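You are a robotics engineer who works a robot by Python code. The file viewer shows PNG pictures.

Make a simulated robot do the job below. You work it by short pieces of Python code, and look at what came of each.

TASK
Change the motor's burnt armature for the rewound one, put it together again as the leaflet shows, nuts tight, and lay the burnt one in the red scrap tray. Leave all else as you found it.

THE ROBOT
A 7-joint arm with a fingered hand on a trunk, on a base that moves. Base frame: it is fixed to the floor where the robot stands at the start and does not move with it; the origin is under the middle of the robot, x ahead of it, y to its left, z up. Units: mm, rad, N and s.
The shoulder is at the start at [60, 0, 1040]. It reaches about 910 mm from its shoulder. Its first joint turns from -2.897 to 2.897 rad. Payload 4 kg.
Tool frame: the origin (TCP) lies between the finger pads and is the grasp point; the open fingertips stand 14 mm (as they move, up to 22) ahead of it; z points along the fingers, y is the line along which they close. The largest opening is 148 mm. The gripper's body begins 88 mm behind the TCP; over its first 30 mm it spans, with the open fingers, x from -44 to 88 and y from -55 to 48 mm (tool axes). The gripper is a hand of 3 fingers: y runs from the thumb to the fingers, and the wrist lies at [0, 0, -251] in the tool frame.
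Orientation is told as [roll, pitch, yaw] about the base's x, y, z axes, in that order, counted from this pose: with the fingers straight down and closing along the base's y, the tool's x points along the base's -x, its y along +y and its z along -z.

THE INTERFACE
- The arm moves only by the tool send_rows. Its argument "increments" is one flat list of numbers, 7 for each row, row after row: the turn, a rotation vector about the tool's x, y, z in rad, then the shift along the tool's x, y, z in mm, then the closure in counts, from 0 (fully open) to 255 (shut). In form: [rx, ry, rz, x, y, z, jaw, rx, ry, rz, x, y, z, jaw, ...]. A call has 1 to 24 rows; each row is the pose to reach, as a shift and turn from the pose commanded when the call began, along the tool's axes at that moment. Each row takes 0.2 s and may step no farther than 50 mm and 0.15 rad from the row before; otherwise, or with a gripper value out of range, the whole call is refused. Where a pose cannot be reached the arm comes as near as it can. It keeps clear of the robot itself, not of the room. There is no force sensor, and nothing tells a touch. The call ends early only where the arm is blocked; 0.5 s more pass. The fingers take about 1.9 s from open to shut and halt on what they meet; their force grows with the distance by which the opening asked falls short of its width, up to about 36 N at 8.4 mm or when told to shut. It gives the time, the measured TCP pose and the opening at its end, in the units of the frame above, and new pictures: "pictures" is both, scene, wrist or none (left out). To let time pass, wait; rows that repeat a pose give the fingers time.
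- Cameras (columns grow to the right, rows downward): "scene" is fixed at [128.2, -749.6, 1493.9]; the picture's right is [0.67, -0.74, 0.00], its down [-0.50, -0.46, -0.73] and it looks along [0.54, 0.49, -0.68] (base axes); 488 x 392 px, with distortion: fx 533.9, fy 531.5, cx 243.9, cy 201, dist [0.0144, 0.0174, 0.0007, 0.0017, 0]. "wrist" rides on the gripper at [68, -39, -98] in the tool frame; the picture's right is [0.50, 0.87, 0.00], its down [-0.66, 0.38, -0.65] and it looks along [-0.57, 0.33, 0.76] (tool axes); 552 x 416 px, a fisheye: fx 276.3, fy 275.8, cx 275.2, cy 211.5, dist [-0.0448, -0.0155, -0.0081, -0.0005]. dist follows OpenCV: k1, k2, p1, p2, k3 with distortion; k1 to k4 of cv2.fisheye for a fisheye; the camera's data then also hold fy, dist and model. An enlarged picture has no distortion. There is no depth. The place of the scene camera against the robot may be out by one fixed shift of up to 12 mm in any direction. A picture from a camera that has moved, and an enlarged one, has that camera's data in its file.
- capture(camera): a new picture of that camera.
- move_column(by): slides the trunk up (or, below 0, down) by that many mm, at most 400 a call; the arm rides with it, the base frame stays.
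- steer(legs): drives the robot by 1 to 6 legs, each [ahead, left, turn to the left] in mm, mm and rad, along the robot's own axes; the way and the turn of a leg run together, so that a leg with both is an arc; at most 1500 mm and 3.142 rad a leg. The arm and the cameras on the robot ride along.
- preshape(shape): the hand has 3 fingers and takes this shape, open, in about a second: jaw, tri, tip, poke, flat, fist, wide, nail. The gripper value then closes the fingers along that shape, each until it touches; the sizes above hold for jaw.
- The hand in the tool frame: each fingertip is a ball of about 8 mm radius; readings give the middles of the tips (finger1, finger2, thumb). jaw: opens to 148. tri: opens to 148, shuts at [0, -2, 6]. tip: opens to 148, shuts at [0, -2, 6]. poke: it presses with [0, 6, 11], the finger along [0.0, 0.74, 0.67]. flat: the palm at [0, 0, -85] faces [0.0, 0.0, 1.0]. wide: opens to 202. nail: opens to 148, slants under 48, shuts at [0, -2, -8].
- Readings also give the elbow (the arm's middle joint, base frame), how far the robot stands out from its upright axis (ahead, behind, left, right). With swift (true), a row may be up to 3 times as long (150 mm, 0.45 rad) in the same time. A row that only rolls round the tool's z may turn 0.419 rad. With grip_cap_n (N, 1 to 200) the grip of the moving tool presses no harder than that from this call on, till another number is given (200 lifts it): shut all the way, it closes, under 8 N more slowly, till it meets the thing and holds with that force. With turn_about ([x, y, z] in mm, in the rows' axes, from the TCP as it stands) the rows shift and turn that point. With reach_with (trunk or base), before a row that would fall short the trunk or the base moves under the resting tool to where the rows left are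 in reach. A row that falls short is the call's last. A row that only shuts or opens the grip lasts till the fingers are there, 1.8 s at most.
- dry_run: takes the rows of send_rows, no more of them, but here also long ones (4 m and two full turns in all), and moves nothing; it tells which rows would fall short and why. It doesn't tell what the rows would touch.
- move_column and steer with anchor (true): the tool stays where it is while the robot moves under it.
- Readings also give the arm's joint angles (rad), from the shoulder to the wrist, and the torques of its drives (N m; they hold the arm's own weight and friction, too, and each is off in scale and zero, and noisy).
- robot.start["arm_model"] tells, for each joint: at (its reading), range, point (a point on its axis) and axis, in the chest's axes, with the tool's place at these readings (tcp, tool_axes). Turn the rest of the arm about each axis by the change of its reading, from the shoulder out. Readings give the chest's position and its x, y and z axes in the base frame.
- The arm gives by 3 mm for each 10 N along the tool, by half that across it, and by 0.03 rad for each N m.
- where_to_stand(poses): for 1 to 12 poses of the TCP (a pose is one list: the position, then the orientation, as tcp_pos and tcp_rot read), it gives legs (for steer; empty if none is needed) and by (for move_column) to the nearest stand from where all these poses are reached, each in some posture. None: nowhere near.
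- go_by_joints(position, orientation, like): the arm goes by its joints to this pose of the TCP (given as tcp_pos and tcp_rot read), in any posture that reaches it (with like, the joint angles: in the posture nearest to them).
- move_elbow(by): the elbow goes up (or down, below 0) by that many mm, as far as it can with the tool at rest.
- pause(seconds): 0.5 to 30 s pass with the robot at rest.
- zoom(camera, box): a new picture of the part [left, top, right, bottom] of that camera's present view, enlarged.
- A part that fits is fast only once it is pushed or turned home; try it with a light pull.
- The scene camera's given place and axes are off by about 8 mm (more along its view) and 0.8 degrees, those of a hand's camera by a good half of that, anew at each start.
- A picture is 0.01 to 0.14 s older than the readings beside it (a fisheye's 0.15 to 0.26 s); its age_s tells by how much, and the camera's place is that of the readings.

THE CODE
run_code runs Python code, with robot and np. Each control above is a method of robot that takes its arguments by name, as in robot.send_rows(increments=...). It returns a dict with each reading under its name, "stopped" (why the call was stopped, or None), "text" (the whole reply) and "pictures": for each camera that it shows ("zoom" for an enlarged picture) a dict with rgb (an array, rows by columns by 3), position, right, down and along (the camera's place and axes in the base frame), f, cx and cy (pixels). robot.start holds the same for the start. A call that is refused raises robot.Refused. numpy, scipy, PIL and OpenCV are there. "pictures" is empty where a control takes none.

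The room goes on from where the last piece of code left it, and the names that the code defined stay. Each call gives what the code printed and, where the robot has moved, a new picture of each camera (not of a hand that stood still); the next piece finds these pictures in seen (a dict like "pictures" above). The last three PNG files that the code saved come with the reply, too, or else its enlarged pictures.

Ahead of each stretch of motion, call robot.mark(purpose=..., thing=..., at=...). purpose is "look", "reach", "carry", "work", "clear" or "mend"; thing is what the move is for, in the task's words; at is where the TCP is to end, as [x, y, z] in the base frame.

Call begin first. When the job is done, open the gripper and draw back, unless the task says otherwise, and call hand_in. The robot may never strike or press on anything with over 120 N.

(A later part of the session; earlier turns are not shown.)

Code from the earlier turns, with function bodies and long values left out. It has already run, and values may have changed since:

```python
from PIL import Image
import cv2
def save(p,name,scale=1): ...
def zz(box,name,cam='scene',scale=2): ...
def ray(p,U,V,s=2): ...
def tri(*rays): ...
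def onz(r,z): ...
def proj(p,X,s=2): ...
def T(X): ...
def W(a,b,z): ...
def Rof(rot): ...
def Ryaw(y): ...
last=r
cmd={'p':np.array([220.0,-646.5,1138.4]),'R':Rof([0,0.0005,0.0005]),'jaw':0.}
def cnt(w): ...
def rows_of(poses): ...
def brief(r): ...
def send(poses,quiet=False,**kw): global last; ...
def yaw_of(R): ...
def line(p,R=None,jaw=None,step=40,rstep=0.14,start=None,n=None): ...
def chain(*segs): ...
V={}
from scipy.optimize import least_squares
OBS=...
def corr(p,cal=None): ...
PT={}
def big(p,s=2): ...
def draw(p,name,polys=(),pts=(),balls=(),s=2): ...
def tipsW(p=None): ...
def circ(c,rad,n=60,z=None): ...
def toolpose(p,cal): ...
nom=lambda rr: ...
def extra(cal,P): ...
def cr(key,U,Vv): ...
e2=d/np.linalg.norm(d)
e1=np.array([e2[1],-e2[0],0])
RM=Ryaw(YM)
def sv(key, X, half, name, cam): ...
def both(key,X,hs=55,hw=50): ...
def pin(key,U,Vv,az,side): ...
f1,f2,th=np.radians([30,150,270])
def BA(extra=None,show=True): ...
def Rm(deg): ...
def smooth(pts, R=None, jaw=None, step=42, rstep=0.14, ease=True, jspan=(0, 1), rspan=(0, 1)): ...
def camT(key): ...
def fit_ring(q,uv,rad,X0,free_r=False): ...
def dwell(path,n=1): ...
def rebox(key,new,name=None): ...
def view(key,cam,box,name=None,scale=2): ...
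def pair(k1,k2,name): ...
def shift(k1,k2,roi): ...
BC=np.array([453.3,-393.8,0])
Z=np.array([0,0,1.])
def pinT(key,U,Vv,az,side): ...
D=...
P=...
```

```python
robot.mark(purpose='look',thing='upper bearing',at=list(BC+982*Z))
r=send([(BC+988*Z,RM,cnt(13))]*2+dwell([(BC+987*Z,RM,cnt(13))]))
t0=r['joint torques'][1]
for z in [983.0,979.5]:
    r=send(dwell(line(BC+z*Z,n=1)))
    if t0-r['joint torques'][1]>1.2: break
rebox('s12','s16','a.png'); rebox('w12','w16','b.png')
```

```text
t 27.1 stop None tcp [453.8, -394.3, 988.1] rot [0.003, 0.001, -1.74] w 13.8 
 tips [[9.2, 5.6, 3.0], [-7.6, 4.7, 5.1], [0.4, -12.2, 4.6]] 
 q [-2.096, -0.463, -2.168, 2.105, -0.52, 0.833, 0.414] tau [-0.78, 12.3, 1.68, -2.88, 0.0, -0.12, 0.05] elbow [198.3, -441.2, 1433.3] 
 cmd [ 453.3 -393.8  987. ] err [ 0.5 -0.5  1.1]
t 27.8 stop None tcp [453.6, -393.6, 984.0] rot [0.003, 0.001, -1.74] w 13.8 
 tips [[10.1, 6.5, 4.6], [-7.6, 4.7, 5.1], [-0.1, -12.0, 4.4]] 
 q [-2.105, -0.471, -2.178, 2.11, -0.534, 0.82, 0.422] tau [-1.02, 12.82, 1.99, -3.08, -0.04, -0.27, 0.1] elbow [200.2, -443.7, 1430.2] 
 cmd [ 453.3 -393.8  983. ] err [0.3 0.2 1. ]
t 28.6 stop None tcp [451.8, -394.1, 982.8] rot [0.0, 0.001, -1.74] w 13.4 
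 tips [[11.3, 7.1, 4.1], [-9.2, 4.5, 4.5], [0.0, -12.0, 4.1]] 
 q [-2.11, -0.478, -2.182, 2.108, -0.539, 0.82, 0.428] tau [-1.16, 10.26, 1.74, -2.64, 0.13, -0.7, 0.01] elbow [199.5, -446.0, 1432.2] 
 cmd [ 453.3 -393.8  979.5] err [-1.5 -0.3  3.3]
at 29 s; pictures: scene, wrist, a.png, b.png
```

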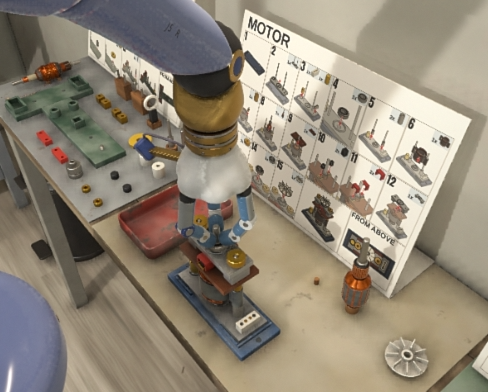

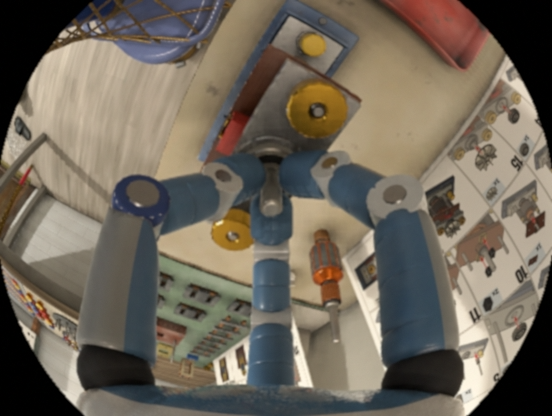

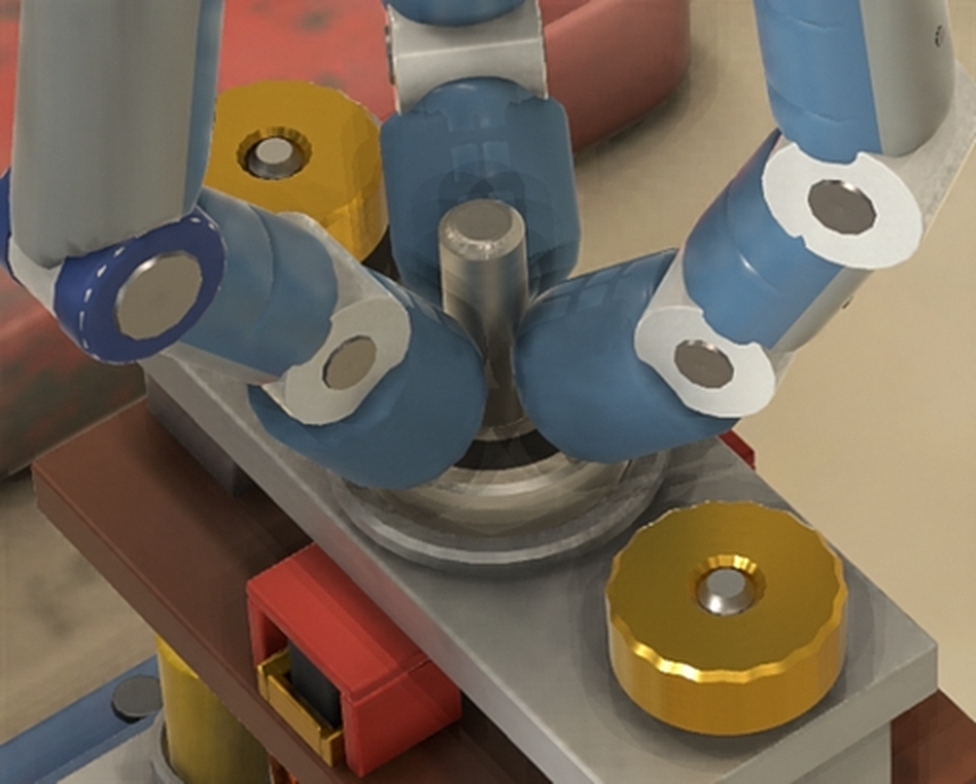

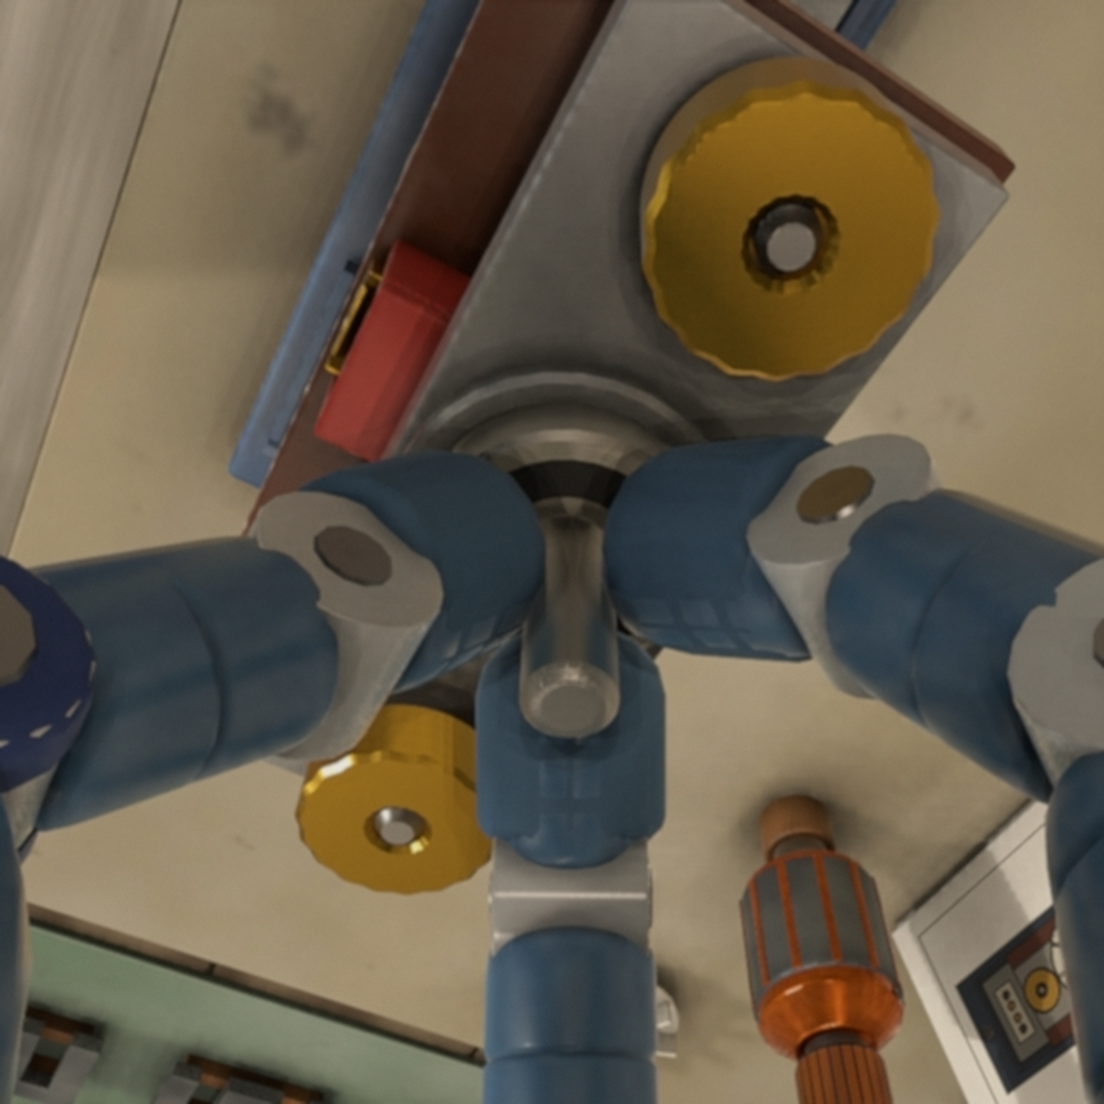

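```python
OBS['w12']=dict(studB=(794,278),studA=(391,864),brBB=(1018,222),plBB=(1022,188),brFA=(229,782),pnA=(1046,1008),peg=(937,686))
OBS['s12']=dict(studB=(273,152),studA=(725,584),brBA=(936,648),plFB=(33,467),rivB=(136,697))
def extra(cal,P):
    out=[]
    p=V['w3f']; t,R=toolpose(p,cal); tp=t+nom(50.0)@R.T; u=proj(corr(p,cal),tp)
    out+=[(u[1,0]-545)/2.0,((u[0,0]+u[2,0])/2-540)/4.0]
    p=V['s3f']; u=proj(corr(p,cal),tp); out+=[(u[0,0]-470)/3.0]
    p=V['w12']; t,R=toolpose(p,cal); tp=t+nom(28.0)@R.T; u=proj(corr(p,cal),tp)
    out+=[(u[1,0]-573)/3.0,((u[0,0]+u[2,0])/2-569)/4.0]
    p=V['s12']; u=proj(corr(p,cal),tp); out+=[(u[0,0]-472)/4.0]
    out+=[(P['bear'][2]-970.8)/0.5]
    return out
BA(extra,show=False)
for n in ['shaft2','bear','studA','studB','brFB','plFB']: print(n,PT[n])
SA=PT['studA']*[1,1,0]; SB=PT['studB']*[1,1,0]
robot.mark(purpose='reach',thing='right nut',at=list(SA+977*Z))
path=[(BC+986*Z,RM,cnt(24))]+[(BC+995*Z,RM,cnt(34))]
cmd0=dict(cmd); cmd.update(p=path[-1][0],jaw=path[-1][2]); path+=smooth([BC+1018*Z,SA+1018*Z,SA+990*Z],Rm(-52),cnt(34),step=20,rspan=(0.1,0.8)); cmd.update(cmd0)
r=send(dwell(path))
both('17',SA+975*Z,45,55)
```

```text
scene [ 6.4  8.2 -8.5 -7.4  4.7 -3.9] sd [1.6 1.5 1.7 1.1 1.3 1.2] 
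wrist [ 2.6  1.7  7.8 -3.4  5.4 -1.4] sd [1.4 1.6 1.9 0.4 0.3 0.7]
0.0 [ 1.7  0.1 -0.8 -0.2 -0.3  0.1]
4.4 [-1.7  0.   0.8 -0.4  0.2  0. ]
6.8 [ 0.6  0.7 -2.2 -0.4 -0.   1.1]
8.3 [ 2.   1.1  4.7  0.7 -0.7 -0.2]
10.9 [-0.1 -1.4 -0.3  0.4 -0.6  0.4]
12.1 [-0.1  2.3 -0.5  0.7 -0.6 -2.4]
18.5 [ 0.2 -0.3 -0.3  0.2  0.4  0.2]
21.6 [-0.8 -0.7 -0.  -1.2  0.4 -0.5]
22.8 [-1.5 -1.  -0.1  0.1  1.3  0.3]
shaft2 [ 453.  -393.8  996.4]
bear [ 453.1 -393.5  970.8]
studA [ 445.5 -434.3  976.5]
studB [ 459.2 -353.7  976.9]
brFB [ 441.5 -339.7  962.2]
plFB [ 431.9 -338.3  936.5]
t 31.4 stop None tcp [445.0, -435.1, 991.1] rot [-0.004, 0.003, -2.646] w 34.4 
 tips [[21.8, 13.0, 6.8], [-23.3, 11.9, 6.1], [0.1, -24.6, 5.8]] 
 q [-2.019, -0.45, -2.206, 2.087, -0.485, 0.838, 1.178] tau [0.18, 14.38, 1.63, -3.5, -0.01, -0.05, 0.03] elbow [181.9, -446.7, 1432.9] 
 cmd [ 445.5 -434.3  990. ] err [-0.5 -0.8  1.1]
at 31 s; pictures: scene, wrist, a.png, b.png
```

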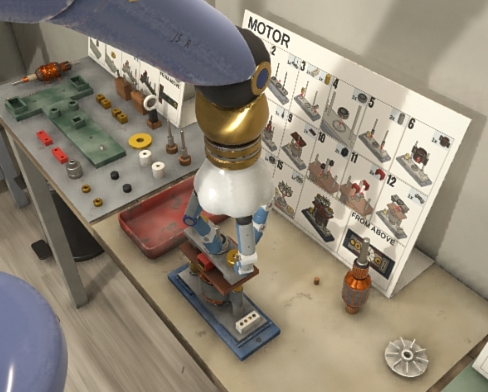

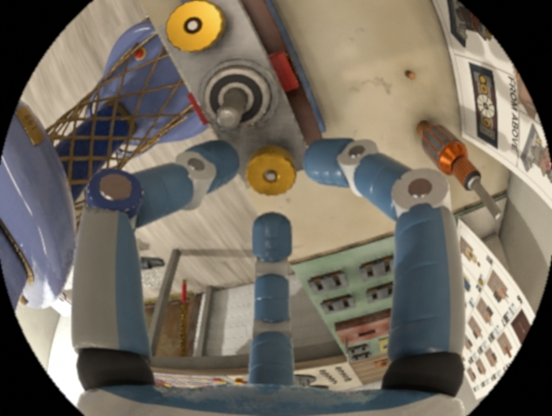

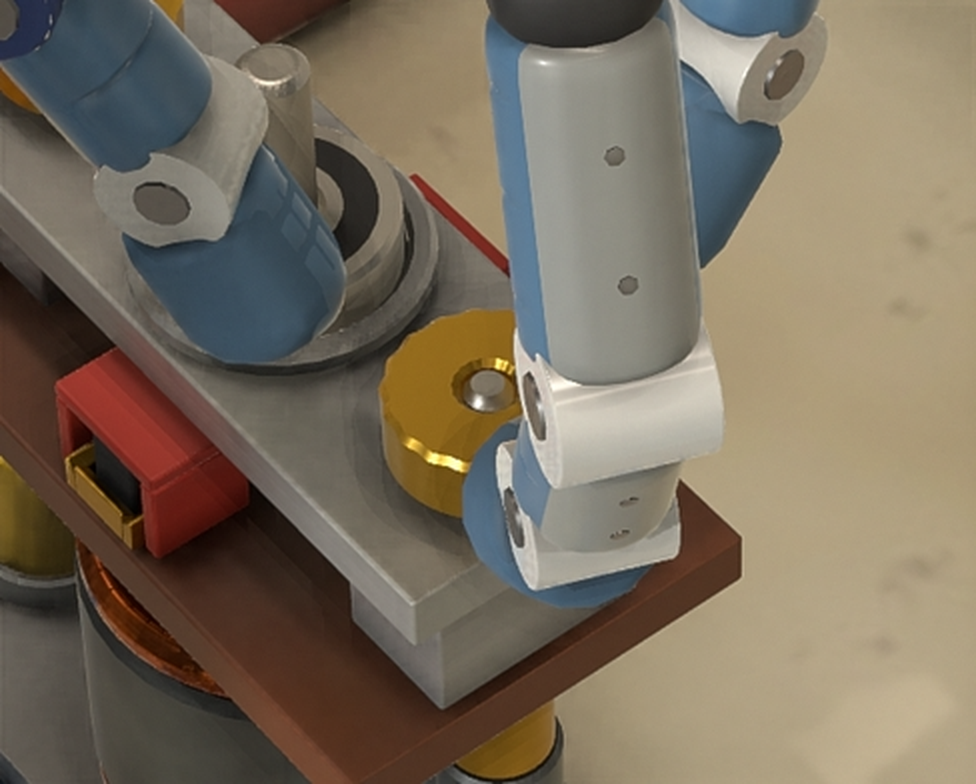

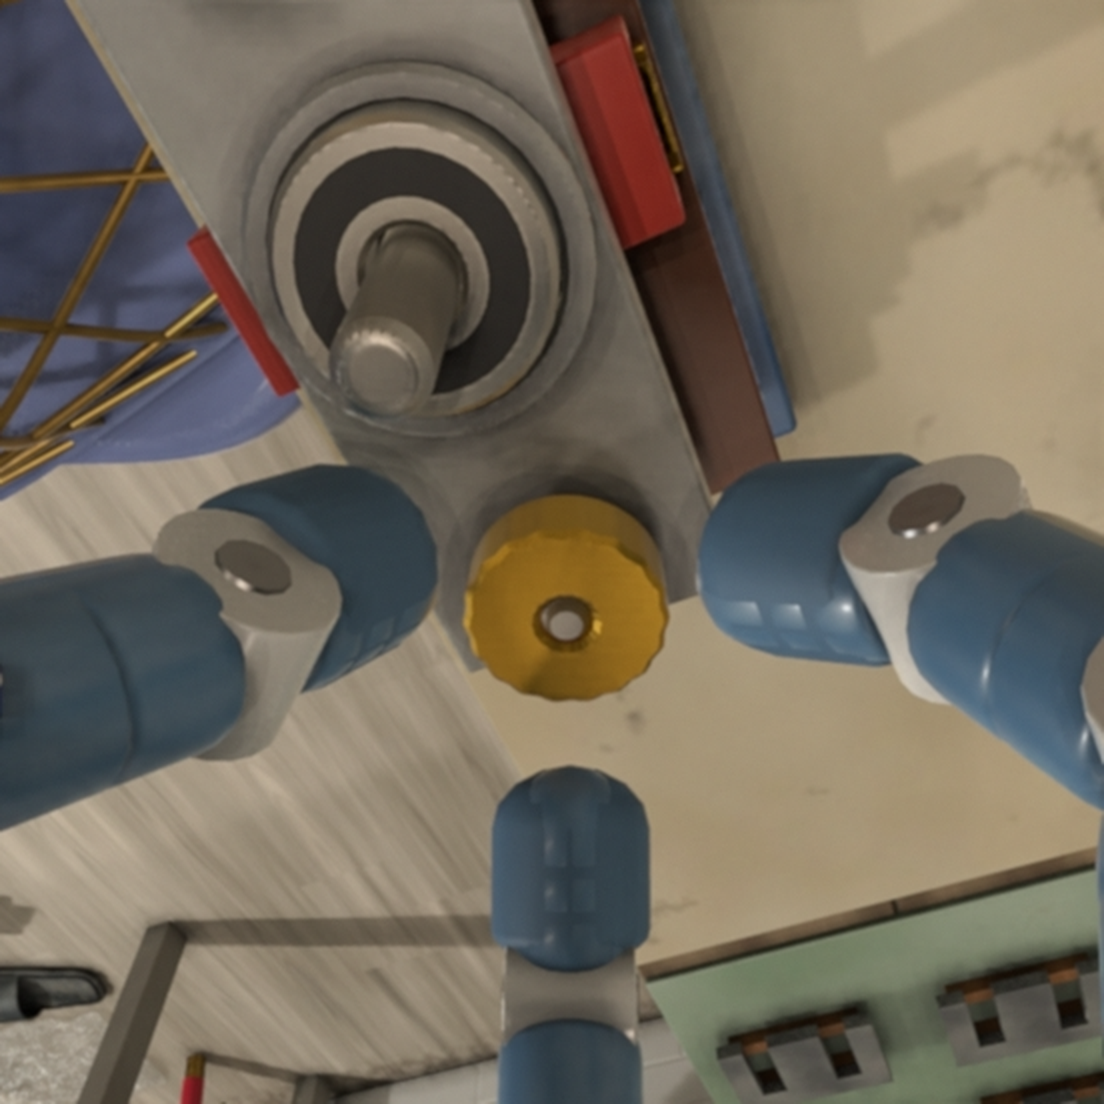

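```python
OBS['w17']=dict(studA=(566,625),brFA=(470,672))
r=send(dwell(chain(dict(p=SA+980*Z,jaw=cnt(32),n=1),dict(p=SA+976.3*Z,n=1))))
NB=[215,125,325,235]
view('wn0','wrist',NB)
r=send([(cmd['p'],cmd['R'],255)],grip_cap_n=20)
view('wn1','wrist',NB,'b.png'); rebox('s17','s18','a.png')
```

```text
t 32.4 stop None tcp [446.4, -435.0, 976.1] rot [-0.004, 0.003, -2.646] w 31.1 
 tips [[19.4, 12.3, 6.1], [-20.9, 12.3, 5.8], [0.5, -23.4, 6.5]] 
 q [-2.044, -0.48, -2.232, 2.1, -0.524, 0.806, 1.21] tau [-0.05, 14.71, 1.87, -3.51, -0.1, 0.04, 0.08] elbow [190.8, -452.0, 1427.8] 
 cmd [ 445.5 -434.3  976.3] err [ 0.9 -0.7 -0.2]
t 34.1 stop None tcp [446.4, -434.9, 975.6] rot [-0.004, 0.003, -2.646] w 20.6 
 tips [[14.0, 8.5, 5.3], [-15.1, 8.8, 4.7], [0.8, -18.0, 5.5]] 
 q [-2.046, -0.48, -2.234, 2.1, -0.524, 0.805, 1.211] tau [0.06, 15.02, 1.73, -3.84, -0.18, -0.05, 0.05] elbow [190.8, -452.0, 1427.8] 
 cmd [ 445.5 -434.3  976.3] err [ 0.9 -0.6 -0.7]
at 34 s; pictures: scene, wrist, b.png, a.png
```

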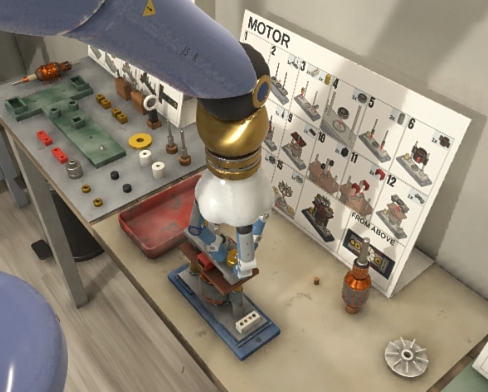

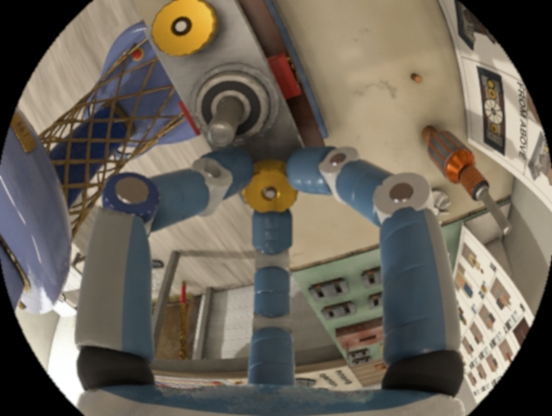

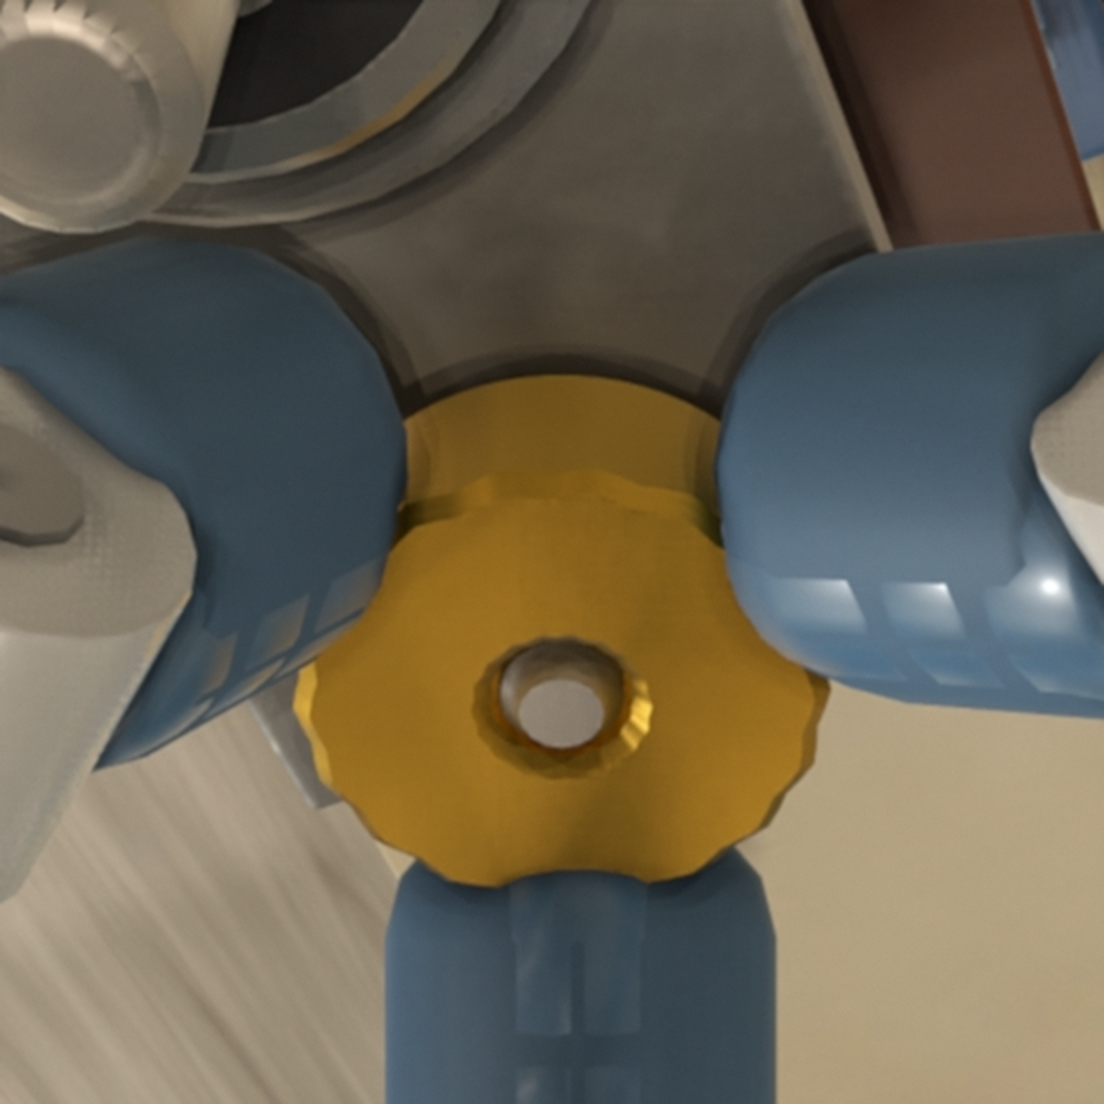

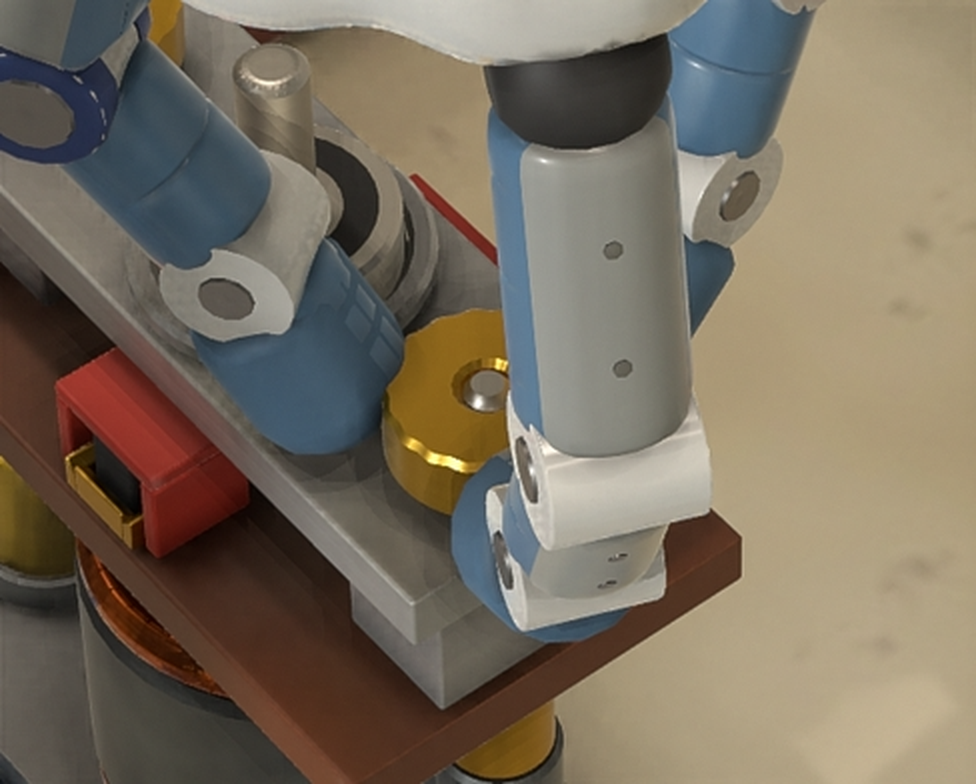

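```python
robot.mark(purpose='work',thing='right nut',at=list(SA+976.3*Z))
def roll(P,th0,th1,jaw,n=None,dz=0):
    n=n or int(np.ceil(abs(th1-th0)/22.))
    return [(P+dz*k/n*Z,Rm(th0+(th1-th0)*k/n),jaw) for k in range(1,n+1)]
r=send(dwell(roll(SA+976.3*Z,-52,-7,255,n=4)))
view('wn2','wrist',NB,'b.png'); rebox('s17','s19','a.png')
```

```text
t 35.6 stop None tcp [446.5, -435.5, 976.0] rot [-0.003, 0.0, -1.865] w 20.7 
 tips [[13.9, 9.3, 5.1], [-15.1, 7.5, 5.0], [0.1, -17.2, 5.2]] 
 q [-1.911, -0.59, -2.039, 2.098, -0.695, 0.887, 0.578] tau [-0.3, 16.38, 2.97, -4.54, -0.25, -0.09, 0.08] elbow [183.2, -487.9, 1409.4] 
 cmd [ 445.5 -434.3  976.3] err [ 1.  -1.2 -0.3]
at 36 s; pictures: scene, wrist, b.png, a.png
```

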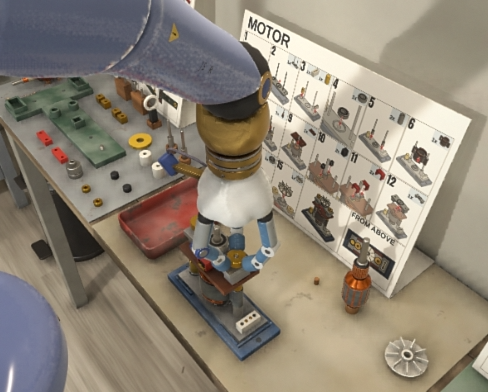

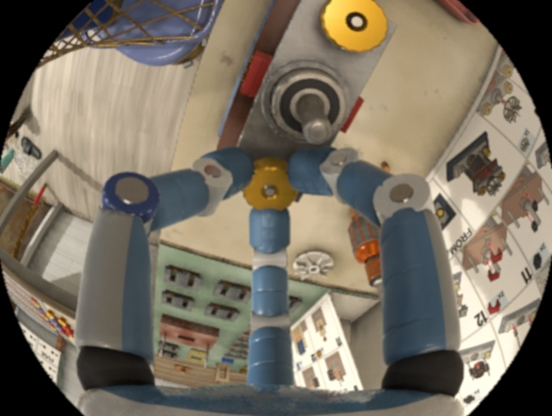

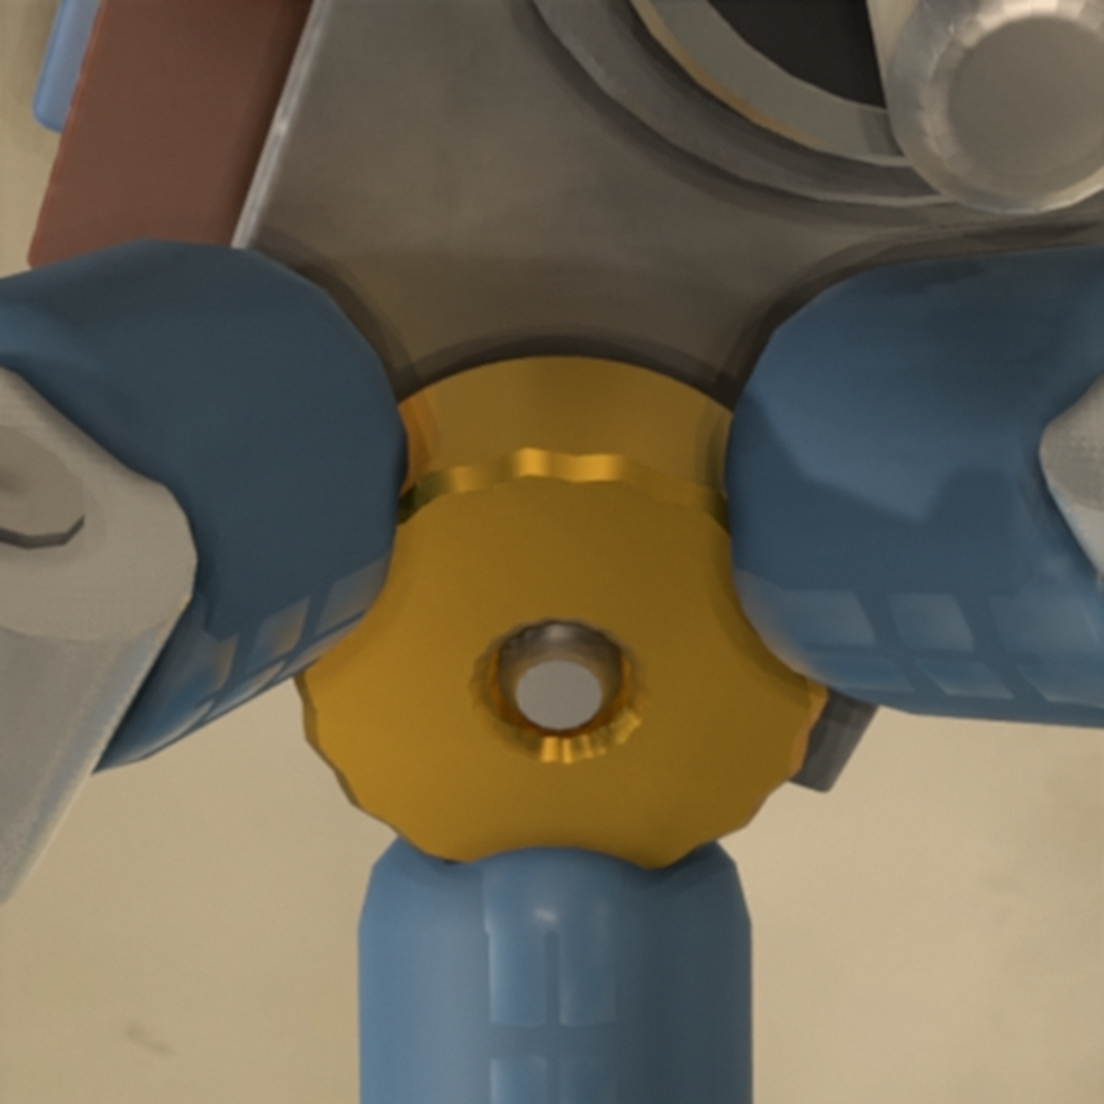

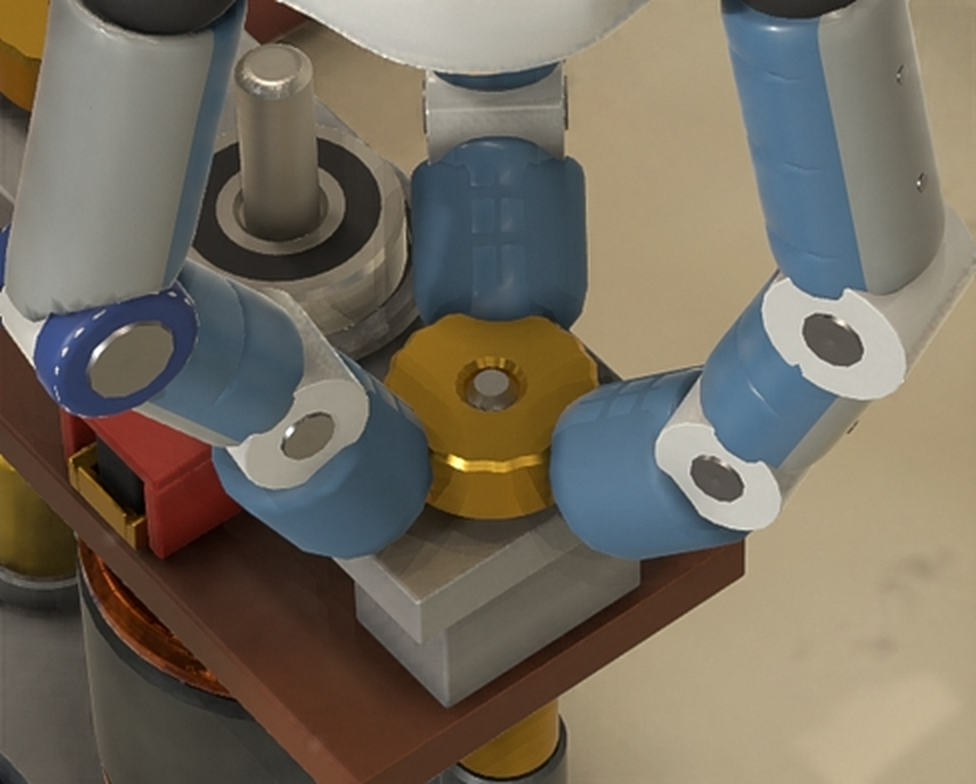

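```python
def rect(q,rgb,C,half,z,res=20,ax=None):
    a1,a2=ax if ax is not None else (e1,e2)
    g=np.arange(-half,half,1/res); X,Y=np.meshgrid(g,g)
    P=np.array([C[0],C[1],z])+(-Y.ravel())[:,None]*a1+(-X.ravel())[:,None]*a2   # up = e1, left = e2
    uv=proj(q,P,1).astype(np.float32)
    return cv2.remap(rgb,uv[:,0].reshape(X.shape),uv[:,1].reshape(X.shape),cv2.INTER_CUBIC)
def rv(key,C,half,z,res=20): return rect(corr(V[key]),V[key]['rgb'],C,half,z,res)
def row(ims,name): Image.fromarray(np.concatenate(ims,1)).save(name)
row([rv(k,SA,15,976.5,18) for k in ['s12','s18','s19']],'a.png')
row([rv(k,SA,15,976.5,18) for k in ['wn0','wn1','wn2']],'b.png')
for k,u in [('wn1',(561,713)),('wn2',(558,695)),('w17',(566,625))]:
    print(k,onz(ray(camT(k),*u),V[k]['cmdp'][2]-976.5))
print(shift('s18','s19',[340,560,520,720]),shift('s18','s19',[50,430,200,560]))
```

```text
wn1 [-1.3  1.  -0.2]
wn2 [-0.5  0.3 -0.2]
w17 [-0.9  0.8 13.5]
(4.13, -1.2, 0.854) (3.43, 1.49, 0.908)
at 36 s; pictures: a.png, b.png
```

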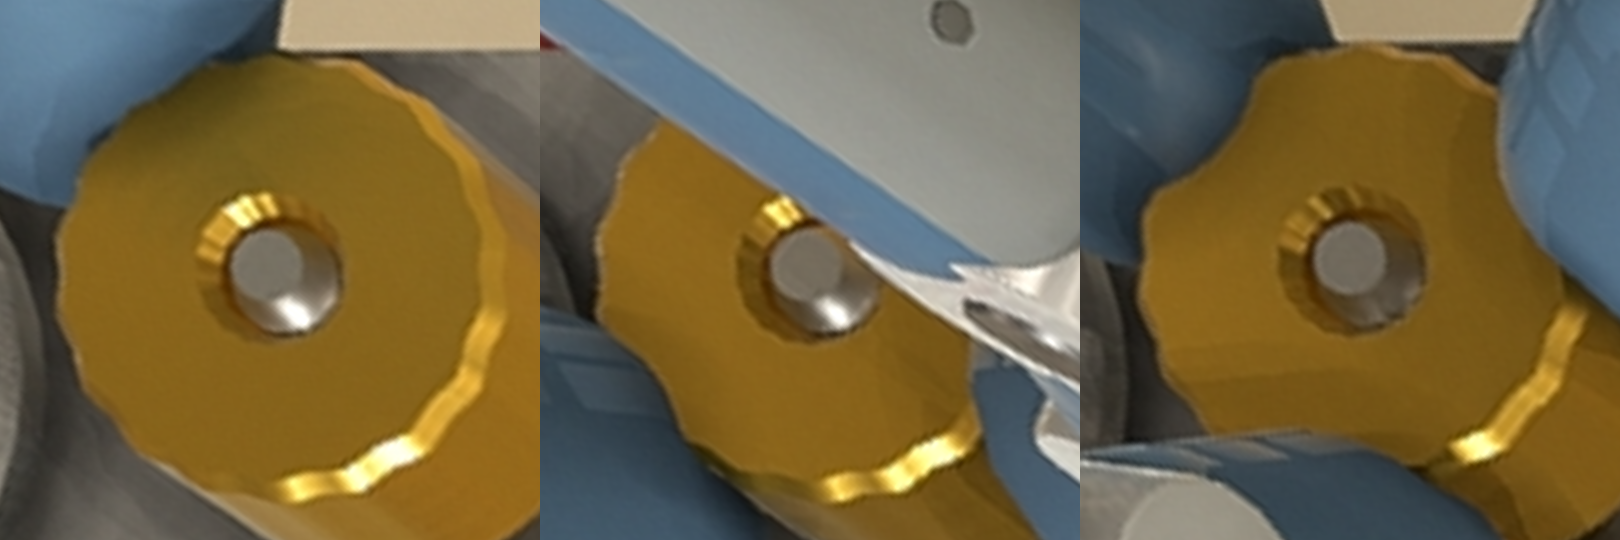

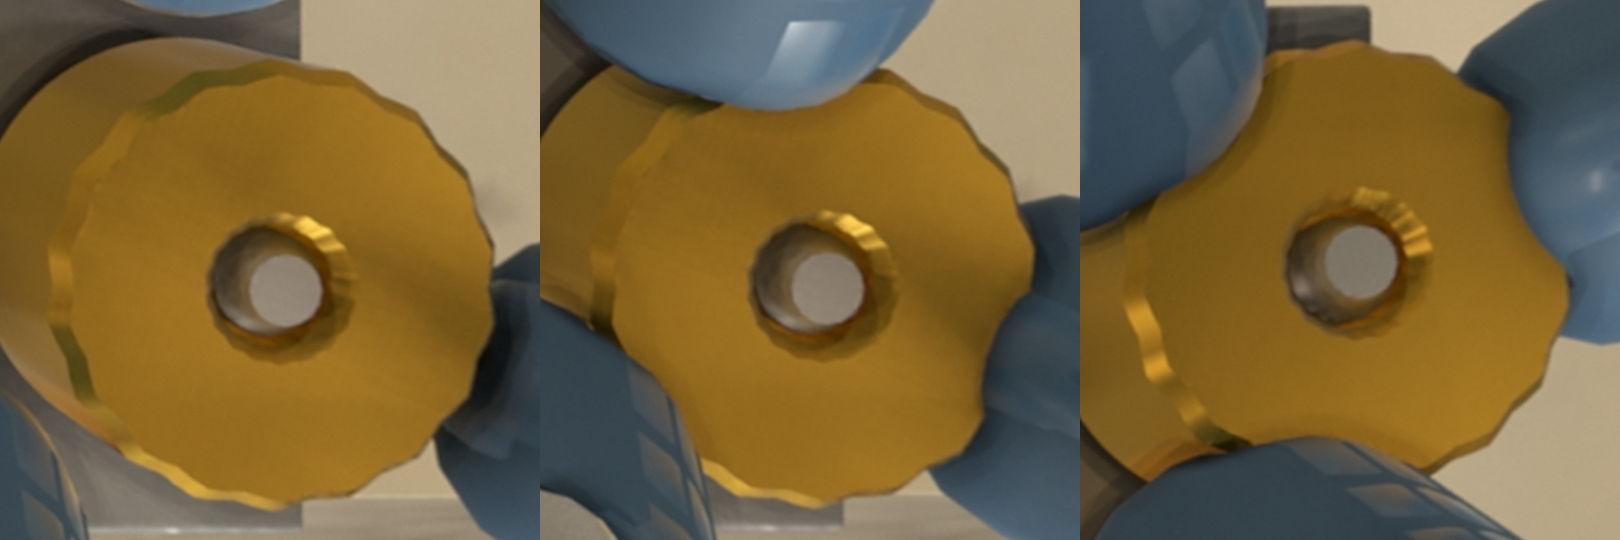

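```python
SA1=SA-0.7*e1
def strokes(P,z,th0,th1,n,cur,openw=27,jaw=None,dz=0,cap=12,tag=None):
    jaw=cnt(13) if jaw is None else jaw
    path=[]
    for i in range(n):
        p=P+(z+dz*i)*Z
        path+=[(p,Rm(cur),cnt(openw))]+roll(p,cur,th0,cnt(openw))+[(p,Rm(th0),jaw)]+roll(p,th0,th1,jaw,dz=dz)
        cur=th1
    return send(path,grip_cap_n=cap)
t0=last['clock']
r=strokes(SA1,976.5,-56,-4,3,-7)
print(r['clock']-t0)
view('wn3','wrist',NB,'b.png'); rebox('s17','s20','a.png')
```

```text
t 44.5 stop None tcp [444.1, -434.5, 977.9] rot [0.0, -0.002, -1.809] w 19.6 
 tips [[14.5, 7.6, 5.1], [-15.9, 7.7, 5.8], [0.1, -17.2, 5.2]] 
 q [-1.902, -0.592, -2.025, 2.101, -0.705, 0.89, 0.532] tau [-1.15, 14.68, 2.78, -3.88, -0.08, -0.16, 0.07] elbow [180.4, -486.6, 1410.0] 
 cmd [ 444.8 -434.2  976.5] err [-0.7 -0.3  1.4]
8.899999999999999
at 44 s; pictures: scene, wrist, b.png, a.png
```

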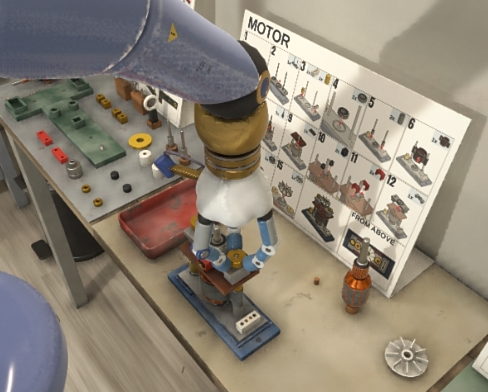

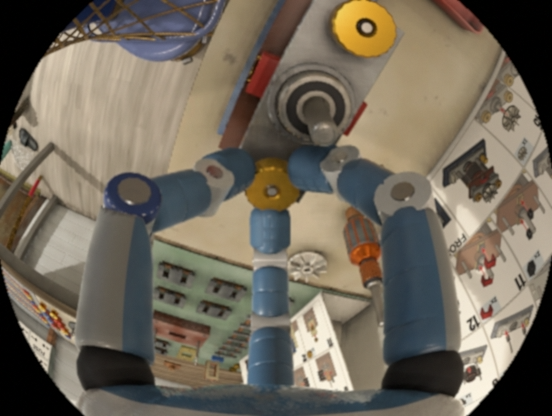

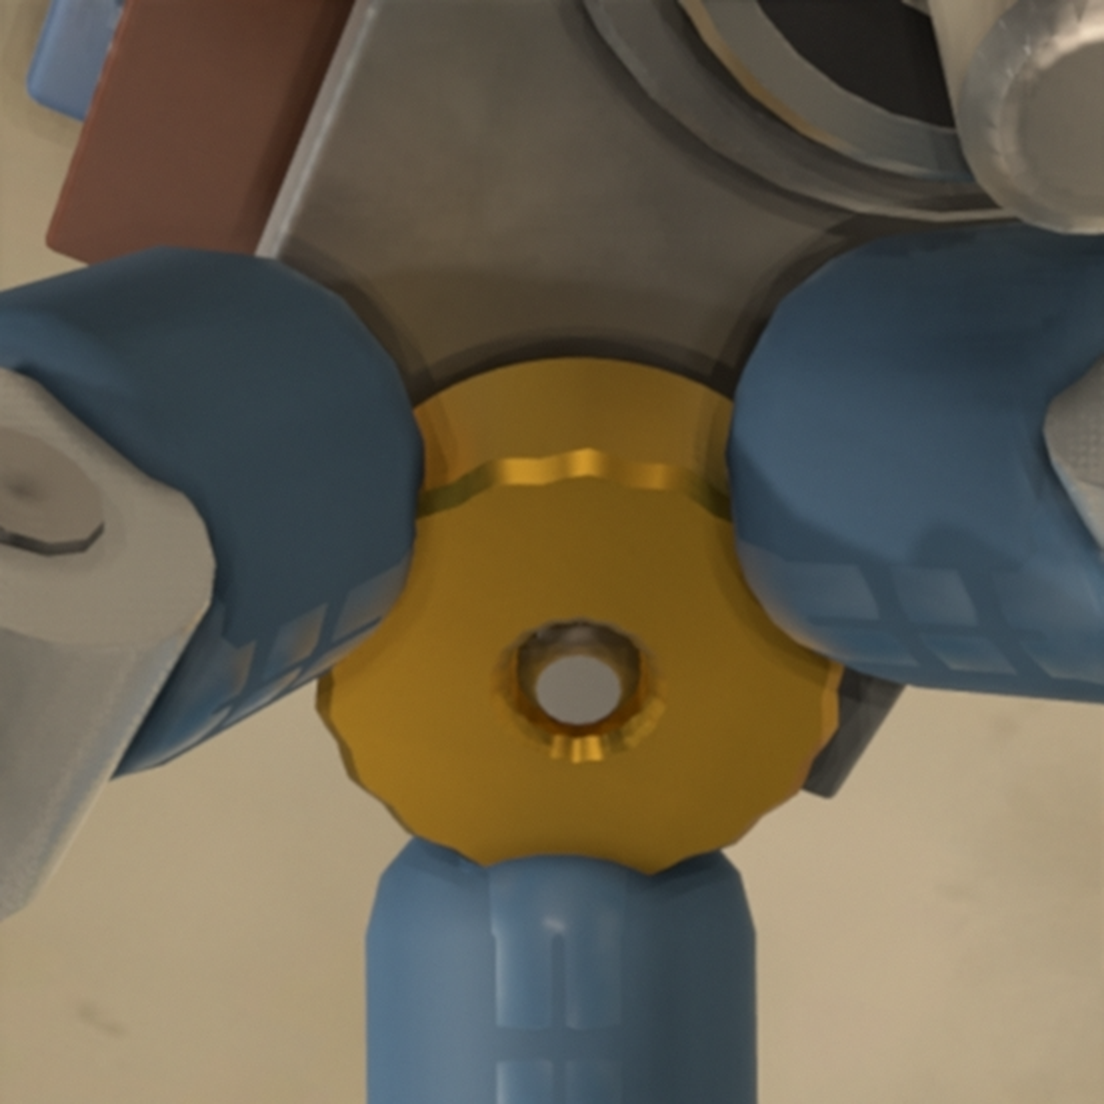

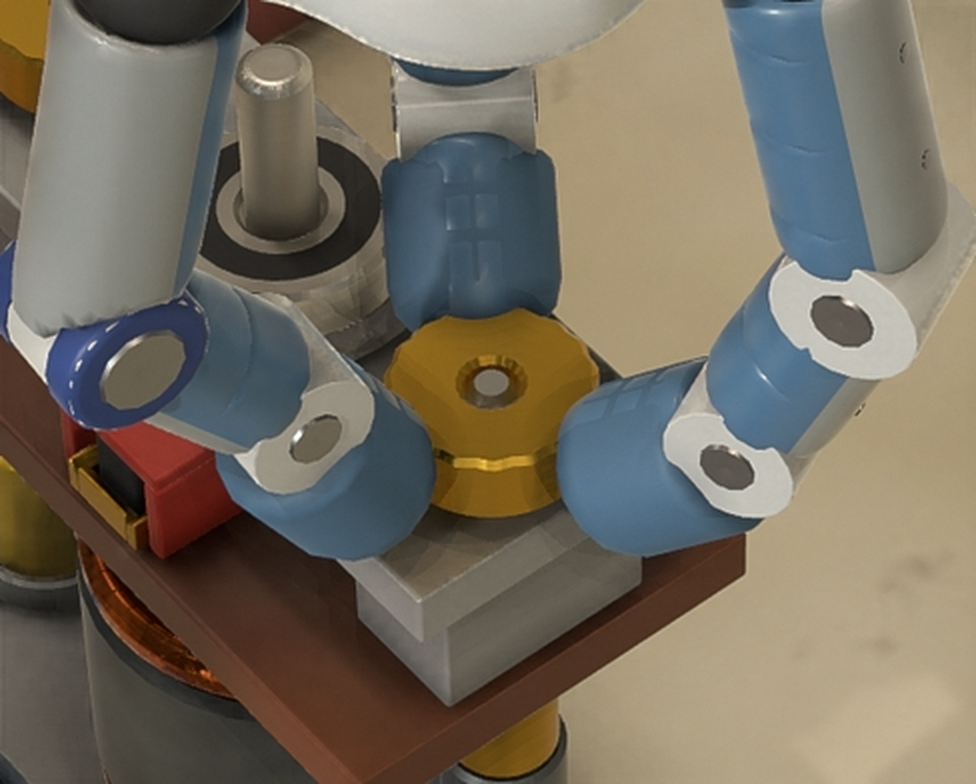

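```python
SA1=SA-0.3*e1
path=[(SA1+976.8*Z,Rm(-8),cnt(27)),(SA1+976.8*Z,Rm(-8),cnt(27)),(SA1+985*Z,Rm(-14),cnt(27)),(SA1+994*Z,Rm(-22),cnt(22)),(SA1+994*Z,Rm(-22),255)]
r=send(path,grip_cap_n=10)
sv('s21',SA+995*Z,45,'a.png','scene'); view('w21','wrist',[170,90,380,280],'b.png')
```

```text
t 47.2 stop None tcp [445.1, -435.9, 996.4] rot [0.001, -0.002, -2.123] w 0.1 
 tips [[6.3, 4.4, 7.8], [-5.7, 4.1, 6.3], [0.3, -6.0, 5.9]] 
 q [-1.906, -0.518, -2.044, 2.08, -0.602, 0.901, 0.759] tau [-0.31, 13.37, 2.15, -3.51, -0.08, 0.04, 0.09] elbow [176.8, -470.2, 1423.7] 
 cmd [ 445.2 -434.2  994. ] err [-0.1 -1.7  2.4]
at 47 s; pictures: scene, wrist, a.png, b.png
```

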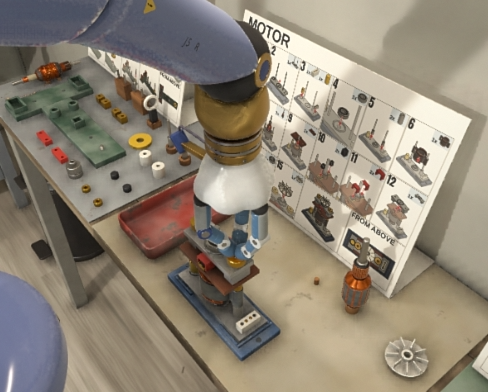

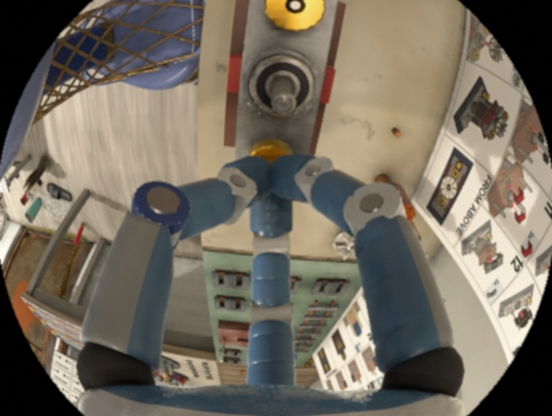

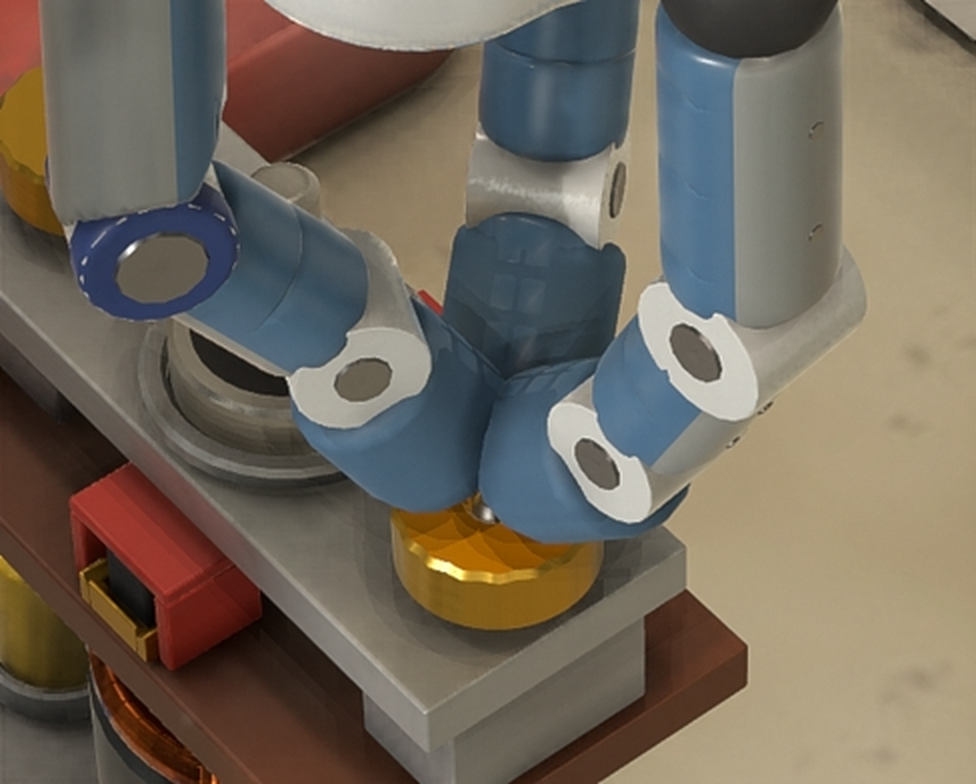

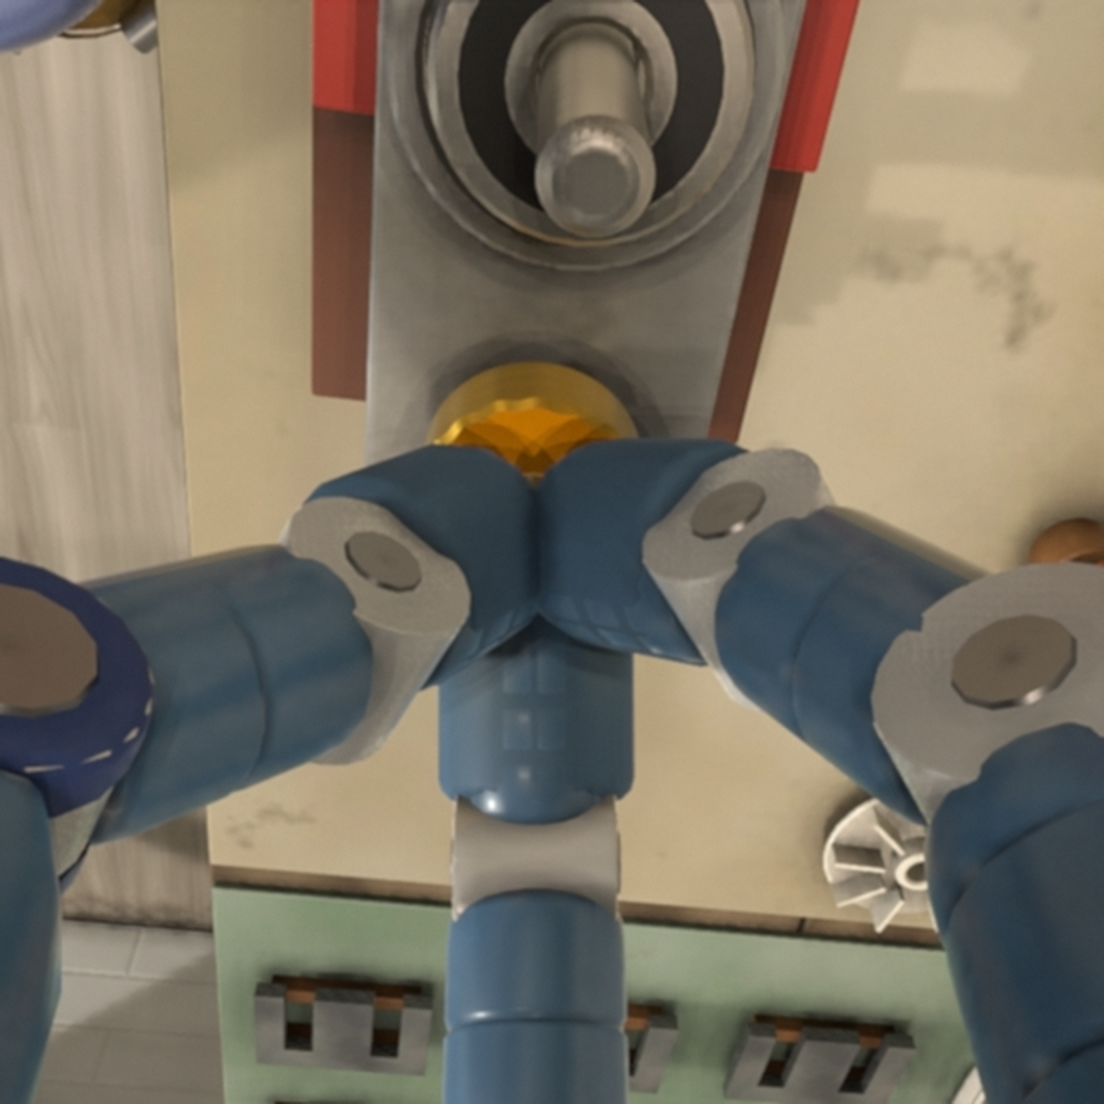

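```python
print('f1 pins',pinT('w21',728,509,f1,9.5),pinT('w21',1013,660,f1,10.5),'thumb',pinT('w21',383,561,th,9.5),pinT('w21',20,650,th,11.5))
print('shaft in tool',onz(ray(camT('w21'),595,180),994-996.4),onz(ray(camT('w21'),595,180),996-996.4))
for z in [991.5,989.5]:
    r=send(dwell([(SA1+z*Z,Rm(-22),255)]))
    rebox('s21','s22','a.png'); print(shift('s21','s22',[300,320,440,440]),shift('s21','s22',[400,560,600,640]))
```

```text
f1 pins [ 24.2 -14.3] [ 39.1 -43.7] thumb [ 18.1 -16.8] [ 38.6 -43.1]
shaft in tool [ 39.  -15.8  -2.4] [ 38.4 -15.4  -0.4]
t 47.7 stop None tcp [445.2, -434.9, 992.1] rot [0.0, -0.002, -2.123] w 0.1 
 tips [[5.8, 3.9, 6.5], [-5.9, 2.8, 6.0], [0.3, -6.0, 5.9]] 
 q [-1.913, -0.525, -2.051, 2.084, -0.609, 0.895, 0.764] tau [-0.31, 13.39, 2.33, -3.32, -0.12, -0.03, 0.08] elbow [174.1, -475.8, 1423.8] 
 cmd [ 445.2 -434.2  991.5] err [ 0.  -0.7  0.6]
(1.51, 20.21, 0.99) (-0.03, 0.11, 0.983)
t 48.3 stop None tcp [444.4, -436.2, 990.6] rot [0.001, -0.002, -2.123] w 0.1 
 tips [[5.8, 3.9, 6.5], [-5.9, 2.8, 6.0], [0.3, -6.0, 5.9]] 
 q [-1.916, -0.529, -2.056, 2.086, -0.614, 0.89, 0.77] tau [-0.41, 13.66, 2.15, -3.2, -0.07, -0.06, 0.1] elbow [177.8, -471.7, 1424.3] 
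 cmd [ 445.2 -434.2  989.5] err [-0.8 -2.   1.1]
(1.45, 32.34, 0.985) (-0.11, 0.23, 0.953)
at 48 s; pictures: scene, wrist, a.png
```

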